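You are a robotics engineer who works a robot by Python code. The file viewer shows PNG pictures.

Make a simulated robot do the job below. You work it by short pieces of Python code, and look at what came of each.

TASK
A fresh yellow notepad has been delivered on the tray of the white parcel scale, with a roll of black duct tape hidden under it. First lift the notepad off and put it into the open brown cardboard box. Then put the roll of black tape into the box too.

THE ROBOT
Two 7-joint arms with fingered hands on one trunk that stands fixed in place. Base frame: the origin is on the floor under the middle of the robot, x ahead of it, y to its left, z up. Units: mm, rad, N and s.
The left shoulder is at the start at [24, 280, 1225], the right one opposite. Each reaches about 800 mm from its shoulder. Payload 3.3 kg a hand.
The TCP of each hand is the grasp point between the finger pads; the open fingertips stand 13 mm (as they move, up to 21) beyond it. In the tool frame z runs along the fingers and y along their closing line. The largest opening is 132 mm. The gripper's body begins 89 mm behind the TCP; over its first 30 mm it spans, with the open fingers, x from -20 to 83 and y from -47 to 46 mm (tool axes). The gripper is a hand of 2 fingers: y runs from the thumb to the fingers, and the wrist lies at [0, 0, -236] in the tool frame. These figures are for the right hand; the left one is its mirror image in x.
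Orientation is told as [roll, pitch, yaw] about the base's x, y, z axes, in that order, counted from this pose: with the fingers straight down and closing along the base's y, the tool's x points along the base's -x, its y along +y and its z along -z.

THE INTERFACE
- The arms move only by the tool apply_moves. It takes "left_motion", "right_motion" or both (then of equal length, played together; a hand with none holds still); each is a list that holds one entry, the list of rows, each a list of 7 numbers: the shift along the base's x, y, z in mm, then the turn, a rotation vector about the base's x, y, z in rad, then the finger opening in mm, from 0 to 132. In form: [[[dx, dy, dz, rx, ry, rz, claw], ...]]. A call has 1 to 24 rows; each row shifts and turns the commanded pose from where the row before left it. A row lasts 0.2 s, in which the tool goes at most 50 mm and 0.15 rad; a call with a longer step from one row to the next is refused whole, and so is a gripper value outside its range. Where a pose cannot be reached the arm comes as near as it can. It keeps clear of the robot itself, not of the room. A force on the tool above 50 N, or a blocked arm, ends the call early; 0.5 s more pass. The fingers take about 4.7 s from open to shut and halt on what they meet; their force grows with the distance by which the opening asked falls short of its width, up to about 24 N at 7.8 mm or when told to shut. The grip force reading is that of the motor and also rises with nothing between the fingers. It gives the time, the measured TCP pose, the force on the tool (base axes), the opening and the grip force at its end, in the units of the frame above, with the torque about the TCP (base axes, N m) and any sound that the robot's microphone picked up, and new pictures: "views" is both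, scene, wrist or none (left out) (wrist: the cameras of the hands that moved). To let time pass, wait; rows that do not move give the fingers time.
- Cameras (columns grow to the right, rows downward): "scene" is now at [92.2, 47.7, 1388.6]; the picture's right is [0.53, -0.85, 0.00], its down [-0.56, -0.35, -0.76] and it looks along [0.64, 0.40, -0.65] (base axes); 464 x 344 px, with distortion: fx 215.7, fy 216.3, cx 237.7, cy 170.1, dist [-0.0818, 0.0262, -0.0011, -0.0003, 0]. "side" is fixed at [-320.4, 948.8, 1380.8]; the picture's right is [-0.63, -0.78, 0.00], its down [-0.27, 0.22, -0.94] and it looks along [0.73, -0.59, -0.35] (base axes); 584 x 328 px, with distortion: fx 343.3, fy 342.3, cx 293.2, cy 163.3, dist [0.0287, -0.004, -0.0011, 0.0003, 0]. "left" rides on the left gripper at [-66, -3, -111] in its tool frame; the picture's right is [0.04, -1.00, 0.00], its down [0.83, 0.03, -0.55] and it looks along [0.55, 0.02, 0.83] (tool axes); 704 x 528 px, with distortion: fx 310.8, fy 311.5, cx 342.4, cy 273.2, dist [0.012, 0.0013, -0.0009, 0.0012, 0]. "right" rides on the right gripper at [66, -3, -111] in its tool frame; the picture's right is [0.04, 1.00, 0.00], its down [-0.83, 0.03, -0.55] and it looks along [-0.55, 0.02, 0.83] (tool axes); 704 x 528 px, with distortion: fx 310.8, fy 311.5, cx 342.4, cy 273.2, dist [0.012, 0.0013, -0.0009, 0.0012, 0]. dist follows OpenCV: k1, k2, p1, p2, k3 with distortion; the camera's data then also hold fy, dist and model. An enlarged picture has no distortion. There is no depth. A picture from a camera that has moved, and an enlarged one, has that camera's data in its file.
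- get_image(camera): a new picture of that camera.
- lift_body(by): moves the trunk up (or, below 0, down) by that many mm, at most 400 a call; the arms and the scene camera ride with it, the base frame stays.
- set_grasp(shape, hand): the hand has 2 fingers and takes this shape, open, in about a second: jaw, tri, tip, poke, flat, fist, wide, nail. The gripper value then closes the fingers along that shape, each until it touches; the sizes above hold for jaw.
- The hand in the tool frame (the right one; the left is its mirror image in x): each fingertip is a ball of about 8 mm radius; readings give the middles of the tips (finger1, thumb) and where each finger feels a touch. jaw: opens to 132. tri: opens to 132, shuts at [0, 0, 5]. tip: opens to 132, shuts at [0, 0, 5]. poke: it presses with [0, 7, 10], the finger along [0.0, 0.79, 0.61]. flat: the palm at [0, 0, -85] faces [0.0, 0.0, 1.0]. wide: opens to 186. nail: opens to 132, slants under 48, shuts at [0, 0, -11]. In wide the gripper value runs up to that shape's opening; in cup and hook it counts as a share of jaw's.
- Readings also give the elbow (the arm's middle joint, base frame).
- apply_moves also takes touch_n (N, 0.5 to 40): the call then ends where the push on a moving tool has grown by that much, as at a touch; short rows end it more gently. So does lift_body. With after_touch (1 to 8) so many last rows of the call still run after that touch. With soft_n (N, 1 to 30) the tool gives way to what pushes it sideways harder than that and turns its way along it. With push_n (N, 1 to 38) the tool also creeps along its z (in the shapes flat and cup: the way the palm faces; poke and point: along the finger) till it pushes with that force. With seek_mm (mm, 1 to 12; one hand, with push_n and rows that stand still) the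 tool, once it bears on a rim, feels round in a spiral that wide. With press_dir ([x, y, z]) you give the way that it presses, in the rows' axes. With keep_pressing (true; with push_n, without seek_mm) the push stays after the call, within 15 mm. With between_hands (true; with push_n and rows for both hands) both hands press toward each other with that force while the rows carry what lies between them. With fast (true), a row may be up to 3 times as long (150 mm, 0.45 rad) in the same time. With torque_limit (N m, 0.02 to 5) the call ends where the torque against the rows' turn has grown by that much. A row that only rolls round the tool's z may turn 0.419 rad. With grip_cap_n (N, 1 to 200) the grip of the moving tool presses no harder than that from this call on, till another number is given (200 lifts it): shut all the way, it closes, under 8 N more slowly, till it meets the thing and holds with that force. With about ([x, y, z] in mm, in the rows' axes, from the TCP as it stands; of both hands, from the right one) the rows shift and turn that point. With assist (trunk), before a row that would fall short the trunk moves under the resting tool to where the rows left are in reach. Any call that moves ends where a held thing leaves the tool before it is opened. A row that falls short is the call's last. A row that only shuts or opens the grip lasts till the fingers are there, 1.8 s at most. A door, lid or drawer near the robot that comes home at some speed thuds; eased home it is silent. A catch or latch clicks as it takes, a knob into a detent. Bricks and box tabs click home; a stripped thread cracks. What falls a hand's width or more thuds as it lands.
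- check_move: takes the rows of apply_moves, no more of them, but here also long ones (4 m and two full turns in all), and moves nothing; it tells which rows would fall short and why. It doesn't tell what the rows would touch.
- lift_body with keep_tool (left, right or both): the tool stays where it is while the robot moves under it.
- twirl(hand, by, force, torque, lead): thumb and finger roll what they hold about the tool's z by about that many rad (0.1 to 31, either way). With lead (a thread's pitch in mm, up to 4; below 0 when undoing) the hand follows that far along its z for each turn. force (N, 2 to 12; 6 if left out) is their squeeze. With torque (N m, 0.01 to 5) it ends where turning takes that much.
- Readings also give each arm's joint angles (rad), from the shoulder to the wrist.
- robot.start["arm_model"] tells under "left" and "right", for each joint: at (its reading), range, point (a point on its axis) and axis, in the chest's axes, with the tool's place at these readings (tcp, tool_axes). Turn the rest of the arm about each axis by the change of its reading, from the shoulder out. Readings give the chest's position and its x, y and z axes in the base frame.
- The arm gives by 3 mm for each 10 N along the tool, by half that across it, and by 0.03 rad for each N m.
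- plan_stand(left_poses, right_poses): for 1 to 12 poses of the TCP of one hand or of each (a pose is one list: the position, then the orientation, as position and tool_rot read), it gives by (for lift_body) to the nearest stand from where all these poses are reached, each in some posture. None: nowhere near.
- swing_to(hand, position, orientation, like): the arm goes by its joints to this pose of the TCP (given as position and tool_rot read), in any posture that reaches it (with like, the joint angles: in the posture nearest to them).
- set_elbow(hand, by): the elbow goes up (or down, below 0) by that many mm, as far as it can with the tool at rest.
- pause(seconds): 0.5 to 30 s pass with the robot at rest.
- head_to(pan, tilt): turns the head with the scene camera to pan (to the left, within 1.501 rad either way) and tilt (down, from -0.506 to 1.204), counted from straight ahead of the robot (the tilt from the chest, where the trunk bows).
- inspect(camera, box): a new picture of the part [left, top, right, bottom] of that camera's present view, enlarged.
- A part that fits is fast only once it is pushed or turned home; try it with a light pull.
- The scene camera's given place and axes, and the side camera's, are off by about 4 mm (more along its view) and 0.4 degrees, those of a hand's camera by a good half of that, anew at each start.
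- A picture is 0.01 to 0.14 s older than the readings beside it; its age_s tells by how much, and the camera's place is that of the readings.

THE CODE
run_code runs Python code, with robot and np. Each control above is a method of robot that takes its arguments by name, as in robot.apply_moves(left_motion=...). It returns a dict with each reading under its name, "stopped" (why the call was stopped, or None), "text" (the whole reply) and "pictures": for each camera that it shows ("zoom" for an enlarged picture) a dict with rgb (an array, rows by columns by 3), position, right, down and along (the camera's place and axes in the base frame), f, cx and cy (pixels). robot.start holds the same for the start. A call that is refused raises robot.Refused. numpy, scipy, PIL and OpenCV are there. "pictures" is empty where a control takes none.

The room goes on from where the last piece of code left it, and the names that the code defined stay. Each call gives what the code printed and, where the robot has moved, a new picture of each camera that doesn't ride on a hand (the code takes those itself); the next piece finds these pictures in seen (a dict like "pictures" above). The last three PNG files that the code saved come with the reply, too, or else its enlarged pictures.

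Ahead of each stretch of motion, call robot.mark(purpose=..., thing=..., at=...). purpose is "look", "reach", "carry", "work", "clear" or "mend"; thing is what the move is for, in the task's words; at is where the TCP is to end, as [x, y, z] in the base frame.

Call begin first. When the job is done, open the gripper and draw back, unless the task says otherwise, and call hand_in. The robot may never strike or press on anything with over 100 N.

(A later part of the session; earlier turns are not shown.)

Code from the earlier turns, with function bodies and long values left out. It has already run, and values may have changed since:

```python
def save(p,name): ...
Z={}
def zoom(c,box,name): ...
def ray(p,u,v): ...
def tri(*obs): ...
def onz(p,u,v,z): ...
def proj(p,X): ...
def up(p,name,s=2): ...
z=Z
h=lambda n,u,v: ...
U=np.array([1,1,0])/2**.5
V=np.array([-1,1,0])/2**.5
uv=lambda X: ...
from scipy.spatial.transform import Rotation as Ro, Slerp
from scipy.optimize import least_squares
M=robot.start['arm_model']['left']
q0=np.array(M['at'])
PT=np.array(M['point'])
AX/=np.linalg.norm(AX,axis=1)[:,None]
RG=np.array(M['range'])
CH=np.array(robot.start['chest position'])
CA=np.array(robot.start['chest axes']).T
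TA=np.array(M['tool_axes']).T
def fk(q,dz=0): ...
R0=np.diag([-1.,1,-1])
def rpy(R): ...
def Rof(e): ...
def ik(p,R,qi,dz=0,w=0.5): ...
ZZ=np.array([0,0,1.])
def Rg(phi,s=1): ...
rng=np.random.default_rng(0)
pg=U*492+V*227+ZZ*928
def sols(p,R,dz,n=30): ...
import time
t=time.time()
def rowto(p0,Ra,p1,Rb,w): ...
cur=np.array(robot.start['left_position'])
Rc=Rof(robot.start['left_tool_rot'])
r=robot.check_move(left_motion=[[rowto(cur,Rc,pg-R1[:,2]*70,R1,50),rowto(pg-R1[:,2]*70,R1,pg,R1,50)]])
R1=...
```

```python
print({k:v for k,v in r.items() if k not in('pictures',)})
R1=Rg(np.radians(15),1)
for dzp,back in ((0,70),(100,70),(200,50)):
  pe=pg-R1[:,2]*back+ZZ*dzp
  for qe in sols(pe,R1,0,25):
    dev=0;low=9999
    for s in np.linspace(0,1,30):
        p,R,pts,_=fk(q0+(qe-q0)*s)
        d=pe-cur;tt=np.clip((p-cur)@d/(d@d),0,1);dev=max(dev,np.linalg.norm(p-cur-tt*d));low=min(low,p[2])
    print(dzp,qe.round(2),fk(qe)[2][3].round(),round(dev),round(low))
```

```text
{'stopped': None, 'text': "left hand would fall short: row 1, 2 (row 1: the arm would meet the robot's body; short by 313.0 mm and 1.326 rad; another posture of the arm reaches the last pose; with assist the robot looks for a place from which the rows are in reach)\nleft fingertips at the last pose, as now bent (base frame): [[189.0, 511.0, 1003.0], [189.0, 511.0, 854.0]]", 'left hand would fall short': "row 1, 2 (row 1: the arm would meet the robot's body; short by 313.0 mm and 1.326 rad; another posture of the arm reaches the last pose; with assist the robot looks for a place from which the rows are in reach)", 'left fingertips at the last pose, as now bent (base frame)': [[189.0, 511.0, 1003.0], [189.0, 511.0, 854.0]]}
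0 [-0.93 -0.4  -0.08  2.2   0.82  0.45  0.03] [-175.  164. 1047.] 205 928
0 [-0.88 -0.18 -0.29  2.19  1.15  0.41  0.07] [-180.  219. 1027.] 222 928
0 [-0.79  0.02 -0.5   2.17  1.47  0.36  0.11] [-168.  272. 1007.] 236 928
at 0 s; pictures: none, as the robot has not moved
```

```python
def Rh(yaw,pitch,roll=0):
    yaw,pitch,roll=np.radians([yaw,pitch,roll])
    d=np.array([np.cos(yaw)*np.cos(pitch),np.sin(yaw)*np.cos(pitch),-np.sin(pitch)])
    y=np.array([np.cos(yaw)*np.sin(pitch),np.sin(yaw)*np.sin(pitch),np.cos(pitch)])
    return Ro.from_rotvec(d*roll).as_matrix()@np.stack([np.cross(y,d),y,d],1)
def swing_sim(qe,show=False):
    pe=fk(qe)[0];dev=0;low=9999
    for s in np.linspace(0,1,21):
        p,R,pts,_=fk(q0+(qe-q0)*s)
        d=pe-cur;tt=np.clip((p-cur)@d/(d@d),0,1);dv=np.linalg.norm(p-cur-tt*d);dev=max(dev,dv);low=min(low,p[2])
        if show:print(round(s,2),'tcp',p.round(),'uv',uv(p)[:2].round(),'dir',R[:,2].round(2),'y',R[:,1].round(2),'elb',pts[3].round(),'wr',pts[5].round(),round(dv))
    return round(dev),round(low)
swing_sim(np.array([-0.88,-0.18,-0.29,2.19,1.15,0.41,0.07]),True)
for pe,Re in [((290,480,1100),Rh(85,20)),((290,480,1050),Rh(75,10)),((250,480,1020),Rh(70,0)),((320,500,1100),Rh(75,0)),((300,480,1080),Rh(60,60))]:
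    print(pe)
    for qe in sols(np.array(pe,float),Re,0,20):print('  ',qe.round(2),fk(qe)[2][3].round(),swing_sim(qe))
```

```text
0.0 tcp [ 306.  473. 1281.] uv [551. 118.] dir [ 0.  0. -1.] y [-0.  1.  0.] elb [ 102.  336. 1503.] wr [ 306.  473. 1517.] 5
0.05 tcp [ 293.  496. 1225.] uv [558. 144.] dir [-0.18  0.01 -0.98] y [-0.19  0.98  0.04] elb [ 151.  334. 1485.] wr [ 334.  495. 1457.] 25
0.1 tcp [ 267.  518. 1178.] uv [555. 177.] dir [-0.34  0.02 -0.94] y [-0.35  0.93  0.14] elb [ 195.  332. 1459.] wr [ 348.  514. 1400.] 50
0.15 tcp [ 234.  538. 1144.] uv [546. 215.] dir [-0.49  0.03 -0.87] y [-0.46  0.83  0.3 ] elb [ 234.  329. 1425.] wr [ 351.  530. 1349.] 74
0.2 tcp [ 197.  556. 1123.] uv [532. 254.] dir [-0.63  0.06 -0.77] y [-0.52  0.71  0.47] elb [ 267.  325. 1385.] wr [ 346.  543. 1306.] 101
0.25 tcp [ 160.  573. 1114.] uv [518. 292.] dir [-0.75  0.09 -0.66] y [-0.51  0.56  0.65] elb [ 292.  322. 1339.] wr [ 336.  551. 1270.] 131
0.3 tcp [ 128.  587. 1117.] uv [505. 324.] dir [-0.84  0.13 -0.53] y [-0.44  0.39  0.81] elb [ 308.  317. 1290.] wr [ 326.  555. 1242.] 161
0.35 tcp [ 103.  598. 1129.] uv [496. 350.] dir [-0.91  0.18 -0.38] y [-0.34  0.21  0.92] elb [ 316.  313. 1239.] wr [ 317.  555. 1218.] 187
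0.4 tcp [  88.  607. 1146.] uv [491. 367.] dir [-0.95  0.24 -0.22] y [-0.22  0.02  0.98] elb [ 314.  307. 1186.] wr [ 311.  550. 1198.] 207
0.45 tcp [  83.  613. 1166.] uv [492. 375.] dir [-0.95  0.31 -0.05] y [-0.1  -0.16  0.98] elb [ 302.  302. 1135.] wr [ 307.  540. 1178.] 220
0.5 tcp [  88.  615. 1184.] uv [498. 373.] dir [-0.92  0.38  0.12] y [-0.01 -0.32  0.95] elb [ 282.  295. 1087.] wr [ 305.  526. 1156.] 222
0.55 tcp [ 103.  615. 1196.] uv [508. 362.] dir [-0.85  0.45  0.28] y [ 0.04 -0.47  0.88] elb [ 252.  289. 1042.] wr [ 303.  508. 1131.] 215
0.6 tcp [ 124.  611. 1201.] uv [520. 344.] dir [-0.74  0.53  0.42] y [ 0.05 -0.57  0.82] elb [ 215.  282. 1004.] wr [ 299.  486. 1102.] 199
0.65 tcp [ 150.  604. 1195.] uv [533. 321.] dir [-0.59  0.61  0.53] y [ 0.02 -0.65  0.76] elb [171. 275. 973.] wr [ 290.  461. 1069.] 177
0.7 tcp [ 175.  593. 1178.] uv [543. 296.] dir [-0.42  0.68  0.6 ] y [-0.03 -0.67  0.74] elb [122. 267. 951.] wr [ 274.  433. 1035.] 151
0.75 tcp [ 197.  579. 1150.] uv [548. 270.] dir [-0.23  0.74  0.63] y [-0.09 -0.66  0.75] elb [ 69. 259. 938.] wr [ 250.  403. 1002.] 124
0.8 tcp [ 212.  560. 1113.] uv [546. 246.] dir [-0.03  0.8   0.6 ] y [-0.14 -0.6   0.79] elb [ 15. 251. 936.] wr [219. 371. 971.] 100
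0.85 tcp [ 216.  538. 1069.] uv [533. 228.] dir [0.16 0.84 0.52] y [-0.16 -0.5   0.85] elb [-40. 243. 944.] wr [179. 339. 947.] 78
0.9 tcp [ 208.  511. 1021.] uv [509. 214.] dir [0.32 0.87 0.38] y [-0.14 -0.36  0.92] elb [-92. 235. 962.] wr [133. 306. 930.] 57
0.95 tcp [187. 481. 973.] uv [472. 208.] dir [0.43 0.88 0.21] y [-0.08 -0.19  0.98] elb [-140.  227.  991.] wr [ 84. 274. 924.] 33
1.0 tcp [152. 448. 929.] uv [424. 209.] dir [0.5  0.87 0.  ] y [ 0. -0.  1.] elb [-181.  220. 1028.] wr [ 34. 243. 929.] 0
(290, 480, 1100)
(290, 480, 1050)
   [ 0.08 -0.4  -0.18  2.45  1.37  0.07 -1.04] [ 71. 161. 963.] (207, 1050)
(250, 480, 1020)
   [-0.37 -0.4  -0.13  2.42  1.04  0.17 -0.61] [-49. 162. 969.] (217, 1020)
   [-0.28 -0.09 -0.4   2.42  1.47  0.17 -0.61] [-35. 241. 943.] (242, 1020)
(320, 500, 1100)
   [ 0.18 -0.4  -0.04  2.35  1.17  0.09 -1.02] [ 95. 165. 967.] (217, 1100)
   [ 0.21 -0.18 -0.24  2.35  1.47  0.08 -1.01] [106. 220. 952.] (238, 1100)
(300, 480, 1080)
   [-0.12  2.57  0.13  2.45 -1.02  0.08 -2.5 ] [  88.  435. 1466.] (634, 1010)
at 0 s; pictures: none, as the robot has not moved
```

```python
ang=np.radians(38.0);Aa=np.array([np.cos(ang),np.sin(ang),0]);Bb=np.array([np.sin(ang),-np.cos(ang),0]);O=np.array([460.6,147.1,0])
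bw=lambda a,b,zz:O+Aa*a+Bb*b+ZZ*zz
ab=lambda X:np.array([(X-O)@Aa,(X-O)@Bb,X[2]]).round()
def Rp(th,phi):
    th,phi=np.radians([th,phi])
    d=(Bb*np.cos(th)-ZZ*np.sin(th))*np.cos(phi)+Aa*np.sin(phi);y=Bb*np.sin(th)+ZZ*np.cos(th)
    return np.stack([np.cross(y,d),y,d],1)
poses={'pre':(pg-R1[:,2]*60,R1),'grasp':(pg,R1),'over':(bw(147,90,1230),Rp(35,15)),'p1':(bw(147,149,1014),Rp(55,15)),'p2':(bw(147,95,935),Rp(80,19)),'tape':(U*570+V*245+ZZ*905,Rh(55,90)),'tapein':(bw(105,112,905),Rp(78,11))}
for dz in (70,):
  for k,(p,R) in poses.items():
    print(dz,k)
    for q in sols(p,R,dz,20):
        pts=fk(q,dz)[2];print('   ',q.round(2),'elb',pts[3].round(),'j5',ab(pts[4]),'j6',ab(pts[5]))
zoom('side',[380,0,584,240],'rb');up(Z['rb'],'rb.png')
```

```text
70 pre
    [-0.75 -0.4   0.08  1.87  0.82  0.53  0.21] elb [-142.  168. 1084.] j5 [-321. -312.  963.] j6 [-268. -342.  928.]
70 grasp
    [-0.61 -0.4   0.33  1.88  0.6   0.41  0.14] elb [-114.  174. 1062.] j5 [-271. -336.  956.] j6 [-212. -364.  928.]
    [-0.58  0.14 -0.35  1.77  1.47  0.14  0.4 ] elb [-117.  311. 1043.] j5 [-276. -335.  937.] j6 [-212. -364.  928.]
70 over
    [-0.99  2.57  1.    1.48 -0.42  0.09  1.91] elb [ 251.  418. 1420.] j5 [  62. -153. 1397.] j6 [  86.  -97. 1361.]
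    [ 1.12 -0.4   0.51  1.5  -0.08 -1.7  -0.88] elb [ 280.  179. 1194.] j5 [  36. -104. 1311.] j6 [  86.  -97. 1361.]
    [ 1.16 -0.32  0.24  1.41  0.89 -1.72 -1.57] elb [ 290.  194. 1206.] j5 [  21.  -74. 1345.] j6 [  86.  -97. 1361.]
    [ 1.21 -0.4   0.78  1.41 -0.87 -1.72 -0.31] elb [ 288.  184. 1212.] j5 [  68. -122. 1298.] j6 [  86.  -97. 1361.]
    [ 1.28 -0.28  0.19  1.22  1.47 -1.73 -2.08] elb [ 302.  204. 1239.] j5 [  30.  -56. 1374.] j6 [  86.  -97. 1361.]
    [ 1.43  0.48 -0.71  1.3  -1.26 -0.42  1.26] elb [ 291.  399. 1276.] j5 [  95. -159. 1394.] j6 [  86.  -97. 1361.]
    [ 1.67  0.62 -1.23  1.39 -0.98 -0.16  1.49] elb [ 277.  426. 1326.] j5 [  79. -155. 1401.] j6 [  86.  -97. 1361.]
    [ 1.92  0.64 -1.72  1.44 -0.71 -0.    1.71] elb [ 263.  431. 1375.] j5 [  68. -153. 1400.] j6 [  86.  -97. 1361.]
    [ 2.26 -0.32  2.41  1.36  1.09 -0.24  3.  ] elb [ 259.  205. 1456.] j5 [  70. -142. 1413.] j6 [  86.  -97. 1361.]
70 p1
    [ 1.   -0.3   0.18  0.87  0.17 -1.22 -0.96] elb [ 273.  199. 1163.] j5 [  27.  -19. 1187.] j6 [  86.   18. 1201.]
    [ 1.   -0.15  0.02  0.84 -0.36 -1.18 -0.36] elb [ 280.  236. 1160.] j5 [  56.  -43. 1182.] j6 [  86.   18. 1201.]
    [ 1.1  -0.4   0.4   0.77  0.57 -1.1  -1.45] elb [ 278.  176. 1191.] j5 [  17.    3. 1208.] j6 [  86.   18. 1201.]
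    [ 1.14  0.01 -0.32  0.66 -0.78 -0.92  0.23] elb [ 300.  273. 1195.] j5 [  87.  -52. 1206.] j6 [  86.   18. 1201.]
    [ 1.34  0.08 -0.9   0.54 -0.92 -0.49  0.71] elb [ 312.  280. 1241.] j5 [  91.  -40. 1240.] j6 [  86.   18. 1201.]
    [ 1.54  0.1  -1.69  0.65 -0.8   0.01  1.32] elb [ 317.  282. 1278.] j5 [  67.  -21. 1257.] j6 [  86.   18. 1201.]
    [ 1.57 -0.4   1.82  0.56  0.9  -0.2  -2.58] elb [ 304.  191. 1285.] j5 [  61.  -10. 1261.] j6 [  86.   18. 1201.]
    [ 1.77  0.01 -2.57  0.86 -0.25  0.29  2.09] elb [ 316.  268. 1326.] j5 [  51.  -25. 1245.] j6 [  86.   18. 1201.]
70 p2
    [ 1.18 -0.25 -0.17  0.29  0.27 -1.12 -0.83] elb [ 294.  202. 1211.] j5 [  15.   12. 1161.] j6 [  70.   56. 1155.]
    [ 1.19 -0.16 -0.37  0.33 -0.23 -1.15 -0.31] elb [ 299.  224. 1209.] j5 [  42.   -8. 1165.] j6 [  70.   56. 1155.]
70 tape
    [-1.1   2.54 -0.78  1.78  0.49  0.18 -2.93] elb [ 241.  460. 1378.] j5 [  70. -479. 1211.] j6 [  82. -480. 1141.]
    [-1.04  1.54  0.7   1.69 -1.22 -0.06  2.61] elb [  43.  571. 1282.] j5 [  85. -483. 1212.] j6 [  82. -480. 1141.]
    [-0.52  1.92 -0.32  1.77 -0.66  0.15  2.84] elb [  96.  556. 1362.] j5 [  74. -475. 1211.] j6 [  82. -480. 1141.]
    [ 1.32  1.59 -1.69  1.7  -1.19 -0.04  2.62] elb [  45.  571. 1288.] j5 [  84. -482. 1212.] j6 [  82. -480. 1141.]
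70 tapein
rb (327, 584, 3) {'position': array([-320.4,  948.8, 1380.8]), 'right': array([-0.63  , -0.7766,  0.    ]), 'down': array([-0.2702,  0.2192, -0.9375]), 'along': array([ 0.7281, -0.5906, -0.3479]), 'f': 470.2, 'cx': 179.4, 'cy': 222.0, 'age_s': 0.056}
at 0 s; pictures: rb.png
```

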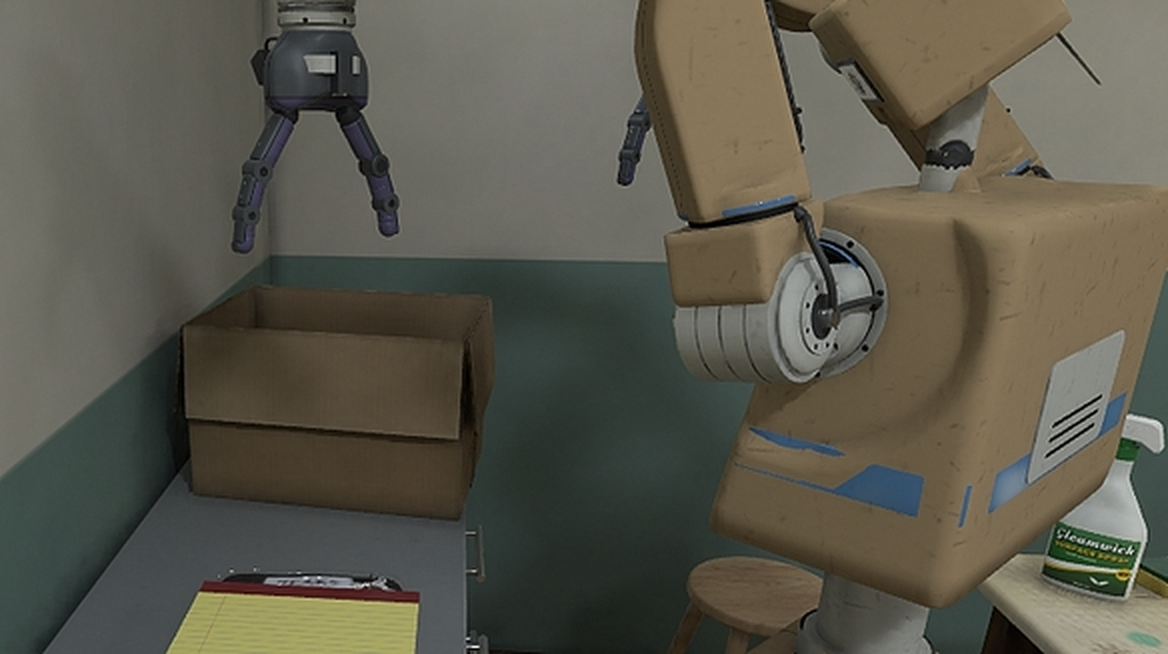

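```python
ps=lambda *L:robot.plan_stand(left_poses=[list(map(float,np.r_[p,rpy(R)])) for p,R in L])['text']
for a_,b_,th,ph in ((183,139,90,0),(140,120,85,5),(120,115,80,10),(105,112,78,11),(100,100,80,10),(110,110,76,14)):
    print(a_,b_,th,ph,ab(bw(a_,b_,905)-236*Rp(th,ph)[:,2]),ps((bw(a_,b_,905),Rp(th,ph))))
def swing_sim(qs,qe,dz,show=False):
    p0=fk(qs,dz)[0];pe=fk(qe,dz)[0];dev=0;low=9999;cl=999
    for s in np.linspace(0,1,21):
        p,R,pts,_=fk(qs+(qe-qs)*s,dz)
        d=pe-p0;tt=np.clip((p-p0)@d/(d@d),0,1);dv=np.linalg.norm(p-p0-tt*d);dev=max(dev,dv);low=min(low,p[2])
        for X in (pts[3],pts[4],pts[5],(pts[5]+p)/2):
            cl=min(cl,np.hypot(max(465-X@U,0),max(X[2]-932,0)),np.hypot(max(415-X@U,0),max(X[2]-857,0)))
        if show:print(round(s,2),'tcp',p.round(),'uv',uv(p)[:2].round(),'dir',R[:,2].round(2),'y',R[:,1].round(2),'elb',pts[3].round(),'wr',pts[5].round(),round(dv))
    return round(dev),round(low),round(cl)
for pe,Re in [((190,470,1050),Rh(65,-10)),((200,500,1060),Rh(68,-15)),((170,460,1050),Rh(62,-15)),((210,510,1080),Rh(70,-20)),((200,480,1050),Rh(62,0))]:
    print(pe,uv(np.array(pe)))
    for q2 in (-0.3,-0.15,0):
        qe,e=ik(np.array(pe,float),Re,np.array([-.45,q2,-0.2-q2,2.1,1.1,.3,-.2]),70,w=0.1);print('  ',round(e,1),qe.round(2),fk(qe,70)[2][3].round(),swing_sim(q0,qe,70))
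```

```text
183 139 90 0 [ 183.  139. 1141.] by: None
140 120 85 5 [ 119.  100. 1139.] by: None
120 115 80 10 [  79.   75. 1134.] by: None
105 112 78 11 [  60.   64. 1132.] by: None
100 100 80 10 [  59.   60. 1134.] by: -100.0
110 110 76 14 [  53.   55. 1127.] by: -100.0
(190, 470, 1050) [ 466.7  198.  1050. ]
   0.0 [-0.7  -0.3  -0.12  2.22  1.    0.47 -0.11] [-136.  190. 1069.] (210, 1050, 131)
   0.0 [-0.69 -0.23 -0.19  2.21  1.11  0.46 -0.1 ] [-137.  209. 1063.] (216, 1050, 132)
   0.0 [-0.67 -0.15 -0.26  2.21  1.22  0.44 -0.08] [-135.  228. 1057.] (222, 1050, 134)
(200, 500, 1060) [ 495.   212.1 1060. ]
   0.0 [-0.58 -0.26 -0.01  2.15  1.02  0.47 -0.09] [-110.  204. 1048.] (203, 1060, 122)
   0.0 [-0.57 -0.19 -0.08  2.14  1.12  0.45 -0.07] [-111.  223. 1044.] (210, 1060, 123)
   0.0 [-0.56 -0.11 -0.15  2.13  1.23  0.43 -0.05] [-110.  242. 1040.] (216, 1060, 123)
(170, 460, 1050) [ 445.5  205.1 1050. ]
   0.0 [-0.78 -0.28 -0.11  2.15  1.    0.62  0.03] [-155.  195. 1082.] (202, 1050, 114)
   0.0 [-0.77 -0.21 -0.18  2.14  1.11  0.6   0.05] [-156.  214. 1076.] (209, 1050, 116)
   0.0 [-0.75 -0.14 -0.26  2.13  1.23  0.58  0.07] [-154.  232. 1070.] (214, 1050, 117)
(210, 510, 1080) [ 509.1  212.1 1080. ]
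   0.0 [-0.5  -0.23  0.03  2.11  1.03  0.51 -0.11] [ -90.  213. 1036.] (201, 1080, 118)
   0.0 [-0.5  -0.16 -0.04  2.11  1.14  0.49 -0.09] [ -91.  231. 1033.] (208, 1080, 119)
   0.0 [-0.49 -0.09 -0.11  2.1   1.24  0.47 -0.08] [ -91.  250. 1030.] (215, 1080, 120)
(200, 480, 1050) [ 480.8  198.  1050. ]
   0.0 [-0.74 -0.27 -0.14  2.41  0.96  0.19 -0.24] [-146.  197. 1074.] (230, 1050, 152)
   0.0 [-0.72 -0.19 -0.21  2.41  1.07  0.19 -0.24] [-146.  219. 1068.] (237, 1050, 153)
   0.0 [-0.7  -0.11 -0.28  2.41  1.18  0.19 -0.24] [-145.  239. 1062.] (243, 1050, 153)
at 0 s; pictures: scene, side
```

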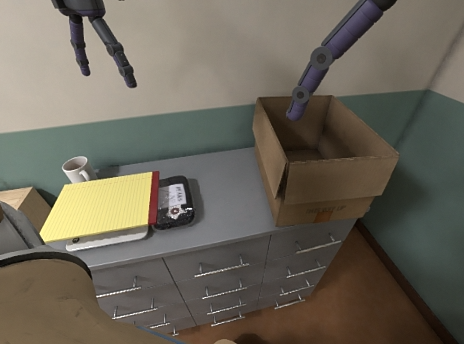

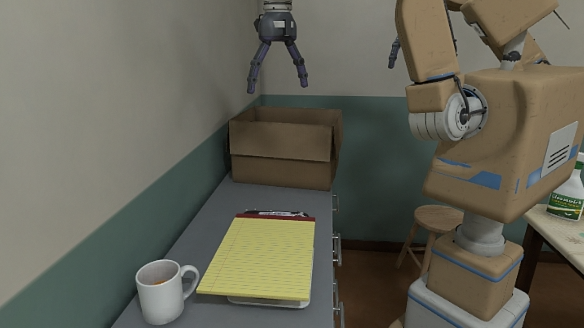

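```python
for a_,b_,zz,th,ph in ((120,115,905,80,10),(105,112,905,78,11),(100,100,905,80,10),(110,110,905,76,14),(147,95,935,80,19),(147,149,1014,55,15)):
  for flip in (0,1):
    R=Rp(th,ph)@(np.diag([-1,-1,1]) if flip else np.eye(3));p=bw(a_,b_,zz);p1=bw(a_-20,b_-40,1150)
    r=robot.check_move(left_motion=[[rowto(cur,Rc,p1,R,50),rowto(p1,R,p,R,50)]])
    w=p-236*R[:,2]
    print(a_,b_,flip,ab(w),round(np.linalg.norm(w-[25,280,1226])),r['text'].split('\n')[0])
```

```text
120 115 0 [  79.   75. 1134.] 570 left hand would fall short: row 1, 2 (row 1: joint 3, 5 at its end (1 is at the shoulder); short by 82.0 mm and 0.436 rad; the last pose is in reach with the trunk moved by -50.0 mm; with assist the robot looks for a place from which the rows are in reach)
120 115 1 [  79.   75. 1134.] 570 left hand would fall short: row 1, 2 (row 1: joint 3, 5 at its end (1 is at the shoulder); short by 100.0 mm and 0.157 rad; the last pose is in reach with the trunk moved by -50.0 mm; with assist the robot looks for a place from which the rows are in reach)
105 112 0 [  60.   64. 1132.] 550 left hand would fall short: row 1, 2 (row 1: the arm would meet the robot's body; short by 126.0 mm and 0.698 rad; another posture of the arm reaches the last pose; with assist the robot looks for a place from which the rows are in reach)
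105 112 1 [  60.   64. 1132.] 550 left hand would fall short: row 1, 2 (row 1: joint 3, 5 at its end (1 is at the shoulder); short by 39.0 mm and 0.052 rad; another posture of the arm reaches the last pose; with assist the robot looks for a place from which the rows are in reach)
100 100 0 [  59.   60. 1134.] 546 left hand would fall short: row 1, 2 (row 1: the arm would meet the robot's body; short by 98.0 mm and 0.559 rad; another posture of the arm reaches the last pose; with assist the robot looks for a place from which the rows are in reach)
100 100 1 [  59.   60. 1134.] 546 left hand would fall short: row 1 (row 1: joint 3, 5 at its end (1 is at the shoulder); short by 41.0 mm and 0.07 rad; another posture of the arm reaches the last pose; with assist the robot looks for a place from which the rows are in reach)
110 110 0 [  53.   55. 1127.] 540 left hand would fall short: row 1, 2 (row 1: the arm would meet the robot's body; short by 226.0 mm and 1.257 rad; another posture of the arm reaches the last pose; with assist the robot looks for a place from which the rows are in reach)
110 110 1 [  53.   55. 1127.] 540 left hand would fall short: row 1, 2 (row 1: the arm would meet the robot's body; short by 85.0 mm and 0.157 rad; another posture of the arm reaches the last pose; with assist the robot looks for a place from which the rows are in reach)
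147 95 0 [  70.   56. 1155.] 547 left hand would fall short: row 1, 2 (row 1: the arm would meet the robot's body; short by 202.0 mm and 1.152 rad; another posture of the arm reaches the last pose; with assist the robot looks for a place from which the rows are in reach)
147 95 1 [  70.   56. 1155.] 547 left hand would fall short: row 1, 2 (row 1: the arm would meet the robot's body; short by 78.0 mm and 0.14 rad; another posture of the arm reaches the last pose; with assist the robot looks for a place from which the rows are in reach)
147 149 0 [  86.   18. 1201.] 524 left hand would fall short: row 1, 2 (row 1: the arm would meet the robot's body; short by 298.0 mm and 1.501 rad; another posture of the arm reaches the last pose; with assist the robot looks for a place from which the rows are in reach)
147 149 1 [  86.   18. 1201.] 524 left hand would fall short: row 1, 2 (row 1: the arm would meet the robot's body; short by 54.0 mm and 0.122 rad; another posture of the arm reaches the last pose; with assist the robot looks for a place from which the rows are in reach)
at 0 s; pictures: scene, side
```

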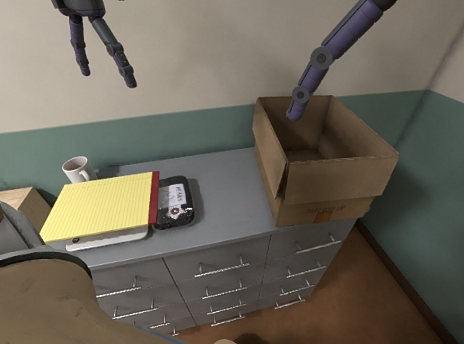

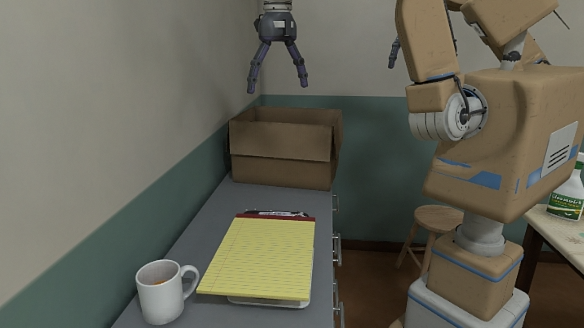

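```python
robot.mark(purpose='reach',thing='yellow notepad',at=[float(x) for x in pg])
r=robot.lift_body(by=50,keep_tool='left');print(r['text'])
S=r
def st():
    return np.array(S['left_position']),Rof(S['left_tool_rot']),np.array(S['left_joint angles'])
CH=np.array(S['chest position']);CA=np.array(S['chest axes']).T
qs=st()[2]
for pe,Re in [((200,500,1060),Rh(68,-15)),((180,480,1055),Rh(65,-20)),((210,510,1070),Rh(70,-20))]:
    print(pe,uv(np.array(pe)))
    for q2 in (-0.35,-0.2):
        qe,e=ik(np.array(pe,float),Re,np.array([-.45,q2,-0.2-q2,2.1,1.1,.3,-.2]),0,w=0.1);print('  ',round(e,1),qe.round(2),fk(qe)[2][3].round(),swing_sim(qs,qe,0))
```

```text
time_s: 1.4
left_position: [307.3, 476.1, 1276.9]
left_tool_rot: [-0.002, 0.001, -0.001]
left_contact_force: [0.5, 0.8, -0.2]
left_torque: [-0.06, -0.03, 0.02]
left_width: 132.0
left_gripper_force: 0.0
left_shape: jaw
left_fingertips: [[-0.2, 73.8, 5.6], [-0.4, -75.6, 5.0]]
left_joint angles: [2.813, 0.0, 2.11, 1.569, 1.037, 1.234, -1.564]
left_elbow: [133.4, 305.6, 1544.8]
right_position: [283.2, 27.9, 1355.6]
right_tool_rot: [0.0, 0.003, 0.001]
right_contact_force: [-0.1, -0.3, -0.2]
right_torque: [0.01, 0.01, 0.01]
right_width: 132.0
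right_gripper_force: 0.0
right_shape: jaw
right_fingertips: [[-0.6, 73.8, 4.4], [0.1, -74.4, 5.0]]
right_joint angles: [2.564, -0.278, -2.105, 0.796, 1.028, 2.007, -2.71]
right_elbow: [188.4, -172.9, 1495.0]
trunk travel left (down, up): [-556.0, 204.0]
chest position: [5.2, 2.4, 1275.6]
chest axes: [[0.9999, 0.0, -0.0124], [0.0, 1.0, -0.0018], [0.0124, 0.0018, 0.9999]]
head pan, tilt: [0.555, 0.71]
(200, 500, 1060) [ 495.   212.1 1060. ]
   0.0 [-0.59 -0.28 -0.01  2.23  0.97  0.44 -0.17] [-114.  199. 1030.] (202, 1060, 123)
   0.0 [-0.59 -0.2  -0.08  2.23  1.08  0.43 -0.16] [-115.  219. 1025.] (209, 1060, 123)
(180, 480, 1055) [ 466.7  212.1 1055. ]
   0.0 [-0.69 -0.28 -0.03  2.16  0.97  0.61 -0.03] [-136.  198. 1044.] (197, 1055, 108)
   0.0 [-0.68 -0.21 -0.1   2.15  1.08  0.6  -0.01] [-138.  217. 1039.] (203, 1055, 108)
(210, 510, 1070) [ 509.1  212.1 1070. ]
   0.0 [-0.5  -0.25  0.04  2.16  0.99  0.49 -0.16] [ -92.  208. 1017.] (199, 1070, 113)
   0.0 [-0.5  -0.18 -0.03  2.15  1.09  0.48 -0.15] [ -94.  227. 1013.] (205, 1070, 113)
at 1 s; pictures: scene, side
```

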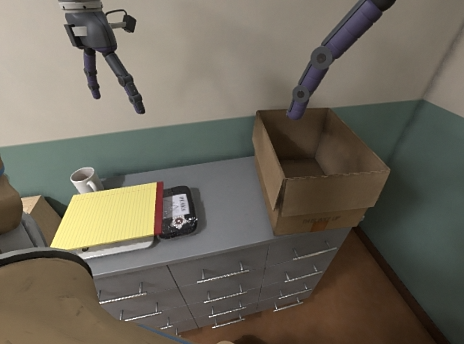

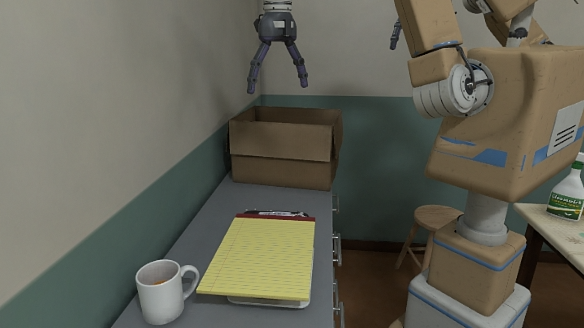

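```python
pe=np.array([180,480,1055.]);Re=Rh(65,-18)
qe,e=ik(pe,Re,np.array([-.6,-0.3,0,2.15,1.0,.55,-.05]),0,w=0.1);print(qe.round(2),swing_sim(qs,qe,0))
try:
    S=robot.swing_to(hand='left',position=pe.tolist(),orientation=rpy(Re).tolist(),like=qe.tolist());print(S['text'])
except robot.Refused as ex:print('refused',ex)
```

```text
[-0.7  -0.28 -0.05  2.2   0.97  0.57 -0.06] (200, 1055, 114)
refused it found no way there; nothing moved
at 1 s; pictures: scene, side
```

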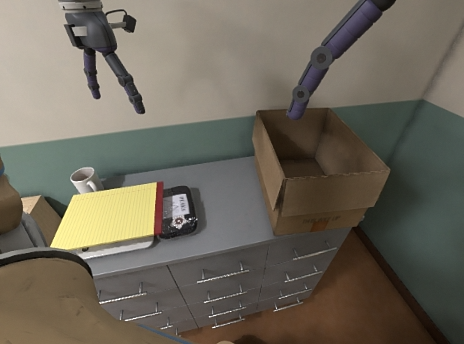

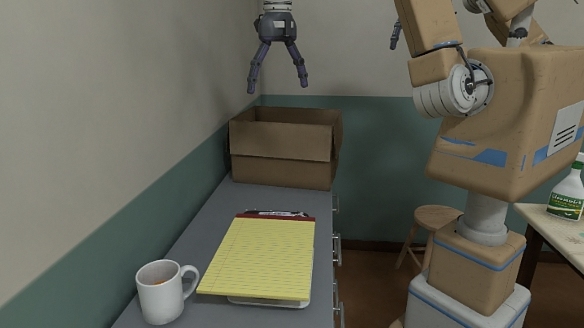

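```python
for pe,Re in [((170,550,1060),Rh(68,-15)),((150,540,1060),Rh(65,-18)),((150,560,1060),Rh(70,-18)),((130,540,1050),Rh(65,-15)),((140,560,1050),Rh(65,-10))]:
    print(pe,uv(np.array(pe)))
    for q2 in (-0.1,0.1):
        qe,e=ik(np.array(pe,float),Re,np.array([-.6,q2,-0.1-q2,2.1,1.1,.3,-.2]),0,w=0.1);print('  ',round(e,1),qe.round(2),fk(qe)[2][3].round(),swing_sim(qs,qe,0))
```

```text
(170, 550, 1060) [ 509.1  268.7 1060. ]
   0.0 [-0.67 -0.08  0.04  2.24  1.1   0.3  -0.  ] [-139.  257. 1033.] (197, 1060, 115)
   0.0 [-0.67  0.02 -0.06  2.23  1.25  0.29  0.01] [-139.  284. 1032.] (206, 1060, 115)
(150, 540, 1060) [ 487.9  275.8 1060. ]
   0.0 [-0.77 -0.08  0.04  2.21  1.1   0.41  0.12] [-163.  257. 1051.] (190, 1060, 111)
   0.0 [-0.77  0.02 -0.07  2.2   1.24  0.4   0.14] [-163.  284. 1050.] (199, 1060, 113)
(150, 560, 1060) [ 502.   289.9 1060. ]
   0.0 [-0.69 -0.08  0.09  2.18  1.13  0.36  0.08] [-143.  258. 1036.] (179, 1060, 110)
   0.0 [-0.69  0.02 -0.01  2.18  1.27  0.34  0.1 ] [-144.  285. 1035.] (188, 1060, 112)
(130, 540, 1050) [ 473.8  289.9 1050. ]
   0.0 [-0.85 -0.1   0.03  2.23  1.1   0.4   0.17] [-179.  252. 1066.] (184, 1050, 113)
   0.0 [-0.85  0.01 -0.07  2.22  1.25  0.38  0.18] [-180.  281. 1064.] (193, 1050, 114)
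(140, 560, 1050) [ 495.  297. 1050.]
   0.0 [-0.85 -0.05  0.06  2.31  1.08  0.22  0.12] [-179.  268. 1064.] (197, 1050, 126)
   0.0 [-0.85  0.06 -0.04  2.3   1.23  0.21  0.13] [-179.  297. 1064.] (207, 1050, 126)
at 1 s; pictures: none, as the robot has not moved
```

```python
pe=np.array([135,545,1050.]);Re=Rh(68,-17)
qe,e=ik(pe,Re,np.array([-.7,-0.1,0.05,2.2,1.1,.4,.1]),0,w=0.1);print(qe.round(2),swing_sim(qs,qe,0,True))
try:
    S=robot.swing_to(hand='left',position=pe.tolist(),orientation=rpy(Re).tolist(),like=qe.tolist());print(S['text'])
except robot.Refused as ex:print('refused',ex)
```

```text
0.0 tcp [ 304.  474. 1280.] uv [550. 120.] dir [-0. -0. -1.] y [-0.  1. -0.] elb [ 132.  305. 1546.] wr [ 304.  474. 1516.] 0
0.05 tcp [ 286.  494. 1233.] uv [552. 148.] dir [-0.15  0.02 -0.99] y [-0.18  0.98  0.04] elb [ 176.  304. 1524.] wr [ 322.  491. 1467.] 15
0.1 tcp [ 259.  514. 1195.] uv [547. 180.] dir [-0.3   0.04 -0.95] y [-0.34  0.93  0.14] elb [ 216.  304. 1494.] wr [ 330.  505. 1420.] 21
0.15 tcp [ 227.  532. 1166.] uv [537. 216.] dir [-0.44  0.06 -0.9 ] y [-0.45  0.85  0.28] elb [ 250.  303. 1458.] wr [ 331.  517. 1378.] 24
0.2 tcp [ 193.  549. 1147.] uv [525. 252.] dir [-0.57  0.1  -0.82] y [-0.51  0.74  0.44] elb [ 277.  301. 1417.] wr [ 327.  526. 1340.] 33
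0.25 tcp [ 158.  565. 1138.] uv [511. 288.] dir [-0.68  0.14 -0.72] y [-0.52  0.6   0.61] elb [ 298.  300. 1372.] wr [ 320.  533. 1308.] 52
0.3 tcp [ 127.  579. 1138.] uv [499. 320.] dir [-0.78  0.18 -0.6 ] y [-0.48  0.45  0.76] elb [ 310.  298. 1324.] wr [ 311.  536. 1280.] 77
0.35 tcp [ 100.  591. 1146.] uv [489. 347.] dir [-0.85  0.23 -0.47] y [-0.4   0.28  0.87] elb [ 314.  296. 1275.] wr [ 302.  537. 1256.] 103
0.4 tcp [  80.  602. 1159.] uv [482. 369.] dir [-0.9   0.28 -0.32] y [-0.3   0.11  0.95] elb [ 310.  294. 1226.] wr [ 294.  535. 1234.] 129
0.45 tcp [  68.  611. 1175.] uv [480. 384.] dir [-0.93  0.34 -0.16] y [-0.19 -0.06  0.98] elb [ 297.  291. 1178.] wr [ 286.  530. 1213.] 150
0.5 tcp [  63.  617. 1192.] uv [481. 392.] dir [-0.92  0.4  -0.  ] y [-0.1  -0.21  0.97] elb [ 277.  288. 1133.] wr [ 280.  522. 1192.] 166
0.55 tcp [  67.  622. 1206.] uv [487. 392.] dir [-0.87  0.47  0.15] y [-0.03 -0.36  0.93] elb [ 249.  285. 1091.] wr [ 273.  512. 1170.] 176
0.6 tcp [  77.  624. 1217.] uv [495. 387.] dir [-0.8   0.53  0.3 ] y [ 0.01 -0.48  0.88] elb [ 214.  281. 1055.] wr [ 265.  499. 1146.] 177
0.65 tcp [  92.  623. 1221.] uv [506. 376.] dir [-0.69  0.59  0.42] y [ 0.02 -0.57  0.82] elb [ 173.  278. 1026.] wr [ 254.  484. 1121.] 171
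0.7 tcp [ 110.  620. 1217.] uv [516. 361.] dir [-0.55  0.65  0.52] y [-0.01 -0.63  0.78] elb [ 128.  274. 1004.] wr [ 240.  466. 1095.] 157
0.75 tcp [ 127.  615. 1206.] uv [525. 345.] dir [-0.4   0.71  0.58] y [-0.05 -0.65  0.76] elb [ 79. 270. 990.] wr [ 221.  447. 1068.] 138
0.8 tcp [ 143.  607. 1186.] uv [530. 328.] dir [-0.23  0.76  0.61] y [-0.09 -0.64  0.76] elb [ 29. 265. 984.] wr [ 197.  427. 1042.] 115
0.85 tcp [ 154.  595. 1159.] uv [530. 312.] dir [-0.06  0.81  0.59] y [-0.13 -0.59  0.79] elb [-22. 261. 988.] wr [ 168.  405. 1019.] 88
0.9 tcp [ 157.  581. 1125.] uv [522. 300.] dir [0.1  0.84 0.53] y [-0.15 -0.51  0.84] elb [ -72.  257. 1000.] wr [ 133.  382. 1000.] 60
0.95 tcp [ 151.  565. 1088.] uv [506. 292.] dir [0.25 0.87 0.43] y [-0.15 -0.4   0.9 ] elb [-119.  252. 1021.] wr [ 93. 359. 987.] 30
1.0 tcp [ 135.  545. 1050.] uv [481. 290.] dir [0.36 0.89 0.29] y [-0.11 -0.27  0.96] elb [-161.  248. 1051.] wr [ 50. 335. 981.] 0
[-0.77 -0.12  0.06  2.18  1.11  0.41  0.14] (177, 1050, 106)
refused it found no way there; nothing moved
at 1 s; pictures: scene, side
```

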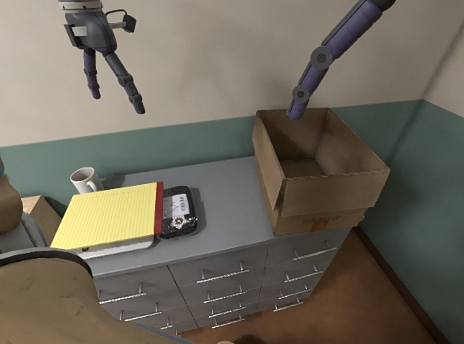

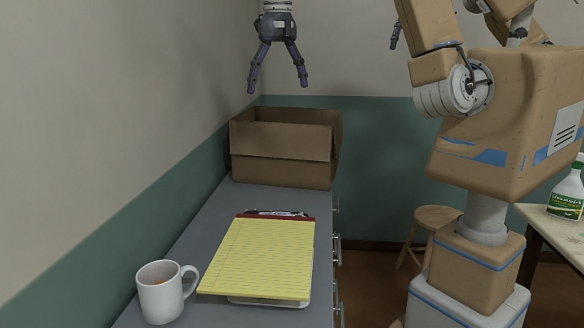

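```python
p0,Rc,_=st()
ppre=pg-R1[:,2]*65
qpre,e=ik(ppre,R1,np.array([-.75,-0.1,-0.1,2.0,1.15,.45,.2]),0,w=0.1);print(qpre.round(2),e)
def chk(way,w=50):
    p,R,_=st();rows=[]
    for a,b in way:rows.append(rowto(p,R,a,b,w));p,R=a,b
    return robot.check_move(left_motion=[rows])['text'].split('\n')[0]
def jpath(bump,n=20):
    return [qs+(qpre-qs)*s+np.array(bump)*4*s*(1-s) for s in np.linspace(0,1,n+1)[1:]]
for bump in ([0]*7,[0,0,0,0,0,-.5,0],[0,0,0,0,-.3,-.8,0],[0,.1,0,-.2,0,0,0]):
    Q=jpath(bump);way=[fk(q)[:2] for q in Q]
    print(bump,chk(way+[(pg,R1)]));print([uv(w[0]).round().tolist() for w in way[1::2]])
print(ps((pe,Re)),ps((ppre,R1)),ps((pg,R1)))
```

```text
[-0.78 -0.21 -0.19  1.94  1.14  0.43  0.23] 5.318417442308181e-06
[0, 0, 0, 0, 0, 0, 0] left hand would fall short: row 13, 16, 17, 18, 19, 20, 21 (row 13: the arm would meet the robot's body; short by 25.0 mm and 0.175 rad; another posture of the arm reaches the last pose; with assist the robot looks for a place from which the rows are in reach)
[[554.0, 185.0, 1204.0], [543.0, 257.0, 1167.0], [530.0, 317.0, 1167.0], [529.0, 351.0, 1189.0], [541.0, 352.0, 1212.0], [562.0, 325.0, 1213.0], [577.0, 281.0, 1179.0], [569.0, 238.0, 1109.0], [522.0, 212.0, 1017.0], [429.0, 210.0, 928.0]]
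[0, 0, 0, 0, 0, -0.5, 0] left hand would fall short: row 14, 16, 17, 18, 19, 20, 21 (row 14: the arm would meet the robot's body; short by 27.0 mm and 0.122 rad; another posture of the arm reaches the last pose; with assist the robot looks for a place from which the rows are in reach)
[[589.0, 162.0, 1196.0], [608.0, 229.0, 1142.0], [616.0, 295.0, 1124.0], [624.0, 338.0, 1132.0], [636.0, 345.0, 1143.0], [644.0, 322.0, 1136.0], [636.0, 282.0, 1100.0], [600.0, 243.0, 1041.0], [530.0, 218.0, 976.0], [429.0, 210.0, 928.0]]
[0, 0, 0, 0, -0.3, -0.8, 0] left hand would fall short: row 14, 16, 17, 18, 19, 20, 21 (row 14: the arm would meet the robot's body; short by 44.0 mm and 0.087 rad; another posture of the arm reaches the last pose; with assist the robot looks for a place from which the rows are in reach)
[[623.0, 167.0, 1199.0], [669.0, 249.0, 1160.0], [698.0, 314.0, 1164.0], [720.0, 333.0, 1183.0], [735.0, 308.0, 1185.0], [734.0, 261.0, 1152.0], [705.0, 215.0, 1086.0], [640.0, 189.0, 1010.0], [544.0, 190.0, 950.0], [429.0, 210.0, 928.0]]
[0, 0.1, 0, -0.2, 0, 0, 0] left hand would fall short: row 14, 17, 18, 19, 20, 21 (row 14: the arm would meet the robot's body; short by 26.0 mm and 0.122 rad; another posture of the arm reaches the last pose; with assist the robot looks for a place from which the rows are in reach)
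[[573.0, 189.0, 1210.0], [575.0, 266.0, 1174.0], [572.0, 330.0, 1175.0], [575.0, 363.0, 1197.0], [590.0, 359.0, 1216.0], [608.0, 324.0, 1210.0], [614.0, 276.0, 1166.0], [591.0, 232.0, 1090.0], [528.0, 209.0, 1002.0], [429.0, 210.0, 928.0]]
by: 0.0 by: 0.0 by: 0.0
at 1 s; pictures: scene, side
```

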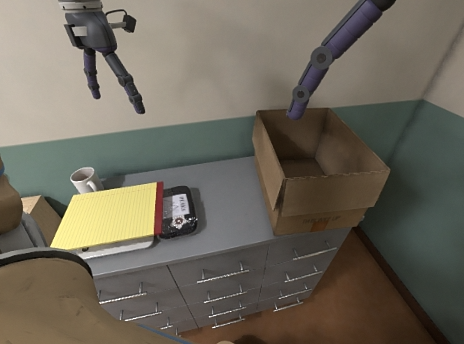

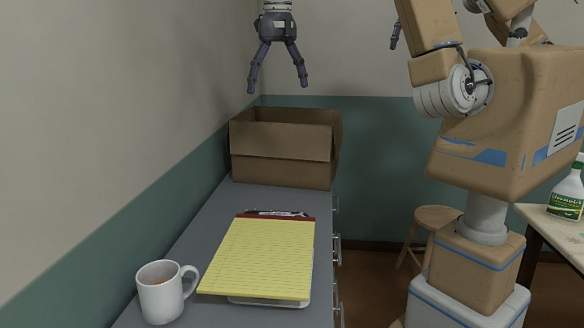

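```python
def setup(phi,q2,back=60,vv=None):
    Rr=Rg(np.radians(phi),1);p=U*492+V*(vv if vv else 248-78*np.tan(np.radians(phi)))+ZZ*928
    qp,e=ik(p-Rr[:,2]*back,Rr,np.array([-.9,q2,-0.1-q2,2.0,1.3,.45,.3]),0,w=0.1)
    return p,Rr,qp,e
for phi,q2 in ((15,0.1),(8,0.2),(0,0.25)):
    p,Rr,qpre,e=setup(phi,q2);print('phi',phi,qpre.round(2),round(e,2),fk(qpre)[2][3].round())
    for bump in ([0,0,0,0,0,-.4,0],[0,.25,0,0,-.2,-.4,0]):
        Q=jpath(bump);way=[fk(q)[:2] for q in Q]
        print(bump,chk(way+[(p,Rr)]));print('   ',[uv(w[0]).round().tolist() for w in way[1::2]])
```

```text
phi 15 [-0.75 -0.1  -0.29  1.92  1.3   0.37  0.27] 0.0 [-156.  243. 1047.]
[0, 0, 0, 0, 0, -0.4, 0] left hand would fall short: row 14, 16, 17, 18, 19, 20, 21 (row 14: the arm would meet the robot's body; short by 24.0 mm and 0.105 rad; another posture of the arm reaches the last pose; with assist the robot looks for a place from which the rows are in reach)
    [[582.0, 168.0, 1198.0], [594.0, 239.0, 1147.0], [598.0, 307.0, 1134.0], [604.0, 351.0, 1148.0], [617.0, 358.0, 1166.0], [630.0, 332.0, 1165.0], [631.0, 287.0, 1131.0], [603.0, 244.0, 1067.0], [536.0, 216.0, 990.0], [434.0, 212.0, 928.0]]
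[0, 0.25, 0, 0, -0.2, -0.4, 0] left hand would fall short: row 15, 17, 18, 19, 20, 21 (row 15: the arm would meet the robot's body; short by 20.0 mm and 0.052 rad; another posture of the arm reaches the last pose; with assist the robot looks for a place from which the rows are in reach)
    [[586.0, 198.0, 1181.0], [586.0, 309.0, 1131.0], [573.0, 412.0, 1148.0], [575.0, 465.0, 1211.0], [602.0, 451.0, 1274.0], [643.0, 383.0, 1288.0], [666.0, 298.0, 1234.0], [644.0, 230.0, 1128.0], [562.0, 201.0, 1010.0], [434.0, 212.0, 928.0]]
phi 8 [-0.85  0.05 -0.33  1.93  1.3   0.36  0.39] 0.0 [-181.  285. 1066.]
[0, 0, 0, 0, 0, -0.4, 0] left hand would fall short: row 14, 17, 18, 19, 20, 21 (row 14: the arm would meet the robot's body; short by 8.0 mm and 0.035 rad; another posture of the arm reaches the last pose; with assist the robot looks for a place from which the rows are in reach)
    [[581.0, 173.0, 1193.0], [590.0, 251.0, 1139.0], [589.0, 328.0, 1129.0], [593.0, 378.0, 1152.0], [607.0, 387.0, 1180.0], [626.0, 357.0, 1188.0], [633.0, 307.0, 1155.0], [610.0, 258.0, 1085.0], [543.0, 229.0, 998.0], [433.0, 229.0, 928.0]]
[0, 0.25, 0, 0, -0.2, -0.4, 0] left hand would fall short: row 16, 17, 18, 19, 20, 21 (row 16: the arm would meet the robot's body; short by 57.0 mm and 0.14 rad; another posture of the arm reaches the last pose; with assist the robot looks for a place from which the rows are in reach)
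    [[584.0, 202.0, 1176.0], [579.0, 321.0, 1124.0], [560.0, 431.0, 1146.0], [558.0, 487.0, 1220.0], [588.0, 470.0, 1294.0], [635.0, 397.0, 1314.0], [667.0, 305.0, 1258.0], [648.0, 235.0, 1143.0], [566.0, 210.0, 1016.0], [433.0, 229.0, 928.0]]
phi 0 [-0.96  0.18 -0.32  1.9   1.28  0.39  0.55] 0.0 [-200.  325. 1091.]
[0, 0, 0, 0, 0, -0.4, 0] left hand would fall short: row 15, 17, 18, 19, 20, 21 (row 15: the arm would meet the robot's body; short by 20.0 mm and 0.087 rad; another posture of the arm reaches the last pose; with assist the robot looks for a place from which the rows are in reach)
    [[581.0, 176.0, 1188.0], [586.0, 261.0, 1132.0], [580.0, 346.0, 1124.0], [581.0, 403.0, 1154.0], [597.0, 414.0, 1193.0], [621.0, 382.0, 1207.0], [635.0, 326.0, 1176.0], [617.0, 272.0, 1101.0], [549.0, 244.0, 1005.0], [432.0, 248.0, 928.0]]
[0, 0.25, 0, 0, -0.2, -0.4, 0] left hand would fall short: row 16, 18, 19, 20, 21 (row 16: the arm would meet the robot's body; short by 11.0 mm and 0.035 rad; another posture of the arm reaches the last pose; with assist the robot looks for a place from which the rows are in reach)
    [[583.0, 206.0, 1171.0], [573.0, 332.0, 1117.0], [547.0, 448.0, 1143.0], [543.0, 507.0, 1227.0], [575.0, 488.0, 1311.0], [629.0, 409.0, 1336.0], [668.0, 312.0, 1278.0], [654.0, 241.0, 1155.0], [571.0, 221.0, 1019.0], [432.0, 248.0, 928.0]]
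at 1 s; pictures: scene, side
```

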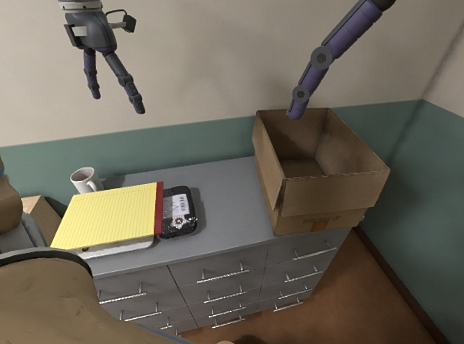

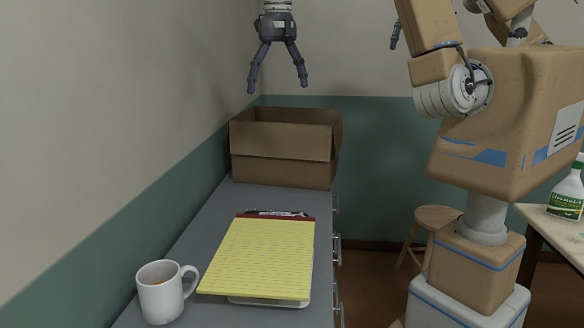

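```python
from scipy.optimize import minimize
pg,R1,qpre,e=setup(10,0.3);ppre=pg-60*R1[:,2];print(pg,qpre.round(2))
pS=fk(qs)[0]
def devs(qe):
    pe=fk(qe)[0];return max(np.linalg.norm(fk(qs+(qe-qs)*s)[0]-(pS+(pe-pS)*s)) for s in (.3,.4,.5,.6,.7))
def cost(q,lim):
    p,R,pts,_=fk(q)
    return np.r_[(p-ppre)*.3,60*Ro.from_matrix(R@R1.T).as_rotvec(),5*max(0,devs(q)-lim),5*max(0,1045-p[2]),2000*max(0,.15-q[1]),5*(q-qpre)]
cands=[]
for lim in (170,140,110):
    s=least_squares(cost,np.clip(qpre,RG[:,0]+.06,RG[:,1]-.06),bounds=(RG[:,0]+.05,RG[:,1]-.05),args=(lim,));q=s.x;p,R,pts,_=fk(q)
    print(lim,q.round(2),p.round(),uv(p),R[:,2].round(2),R[:,1].round(2),pts[3].round(),swing_sim(qs,q,0));cands.append(q)
```

```text
[182.2592509  513.53382178 928.        ] [-0.8   0.05 -0.38  1.92  1.38  0.34  0.37]
170 [-0.97  0.15  0.1   1.68  1.42  0.78  1.01] [  72.  557. 1044.] [ 444.5  343.3 1044.2] [0.65 0.59 0.48] [-0.32 -0.37  0.87] [-201.  327. 1093.] (155, 1044, 40)
140 [-0.69  0.15  0.43  1.27  1.42  1.11  1.38] [  85.  586. 1044.] [ 474.8  354.1 1044.1] [0.67 0.4  0.62] [-0.45 -0.45  0.77] [-142.  335. 1040.] (121, 1044, 3)
110 [-0.37  0.15  0.88  0.99  1.42  1.64  1.76] [ 101.  588. 1044.] [ 487.1  344.2 1044.1] [0.7  0.24 0.68] [-0.53 -0.46  0.71] [ -66.  345. 1005.] (92, 1044, 0)
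at 1 s; pictures: none, as the robot has not moved
```

```python
def clr(qe):
    cl=999
    for s in (.6,.7,.8,.9,1):
        p,R,pts,_=fk(qs+(qe-qs)*s)
        for X in (pts[3],pts[4],pts[5],(pts[5]+p)/2):
            cl=min(cl,np.hypot(max(465-X@U,0),max(X[2]-932,0)),np.hypot(max(415-X@U,0),max(X[2]-857,0)))
    return cl
def cost(q,lim):
    p,R,pts,_=fk(q)
    return np.r_[(p-ppre)*.3,60*Ro.from_matrix(R@R1.T).as_rotvec(),5*max(0,devs(q)-lim),5*max(0,1045-p[2]),2000*max(0,.12-q[1]),5*(q-qpre),5*max(0,100-clr(q))]
cands=[]
for lim in (185,160):
    s=least_squares(cost,np.clip(qpre,RG[:,0]+.06,RG[:,1]-.06),bounds=(RG[:,0]+.05,RG[:,1]-.05),args=(lim,));q=s.x;p,R,pts,_=fk(q)
    print(lim,q.round(2),p.round(),uv(p),R[:,2].round(2),R[:,1].round(2),pts[3].round(),swing_sim(qs,q,0));cands.append(q)
```

```text
185 [-1.    0.12 -0.07  2.12  1.42  0.38  0.5 ] [  73.  564. 1044.] [ 450.8  347.4 1044.4] [0.41 0.87 0.27] [-0.14 -0.24  0.96] [-207.  313. 1098.] (169, 1044, 100)
160 [-0.81  0.12  0.21  2.02  1.39  0.12  0.46] [  49.  645. 1044.] [ 490.7  421.9 1043.7] [0.15 0.95 0.27] [-0.11 -0.26  0.96] [-170.  320. 1059.] (118, 1044, 93)
at 1 s; pictures: none, as the robot has not moved
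```

```python
for q in cands:
    pe,Re=fk(q)[:2]
    try:
        S=robot.swing_to(hand='left',position=pe.tolist(),orientation=rpy(Re).tolist(),like=q.tolist());print(S['text']);break
    except robot.Refused as ex:print('refused',ex)
```

```text
refused it found no way there; nothing moved
refused it found no way there; nothing moved
at 1 s; pictures: scene, side
```

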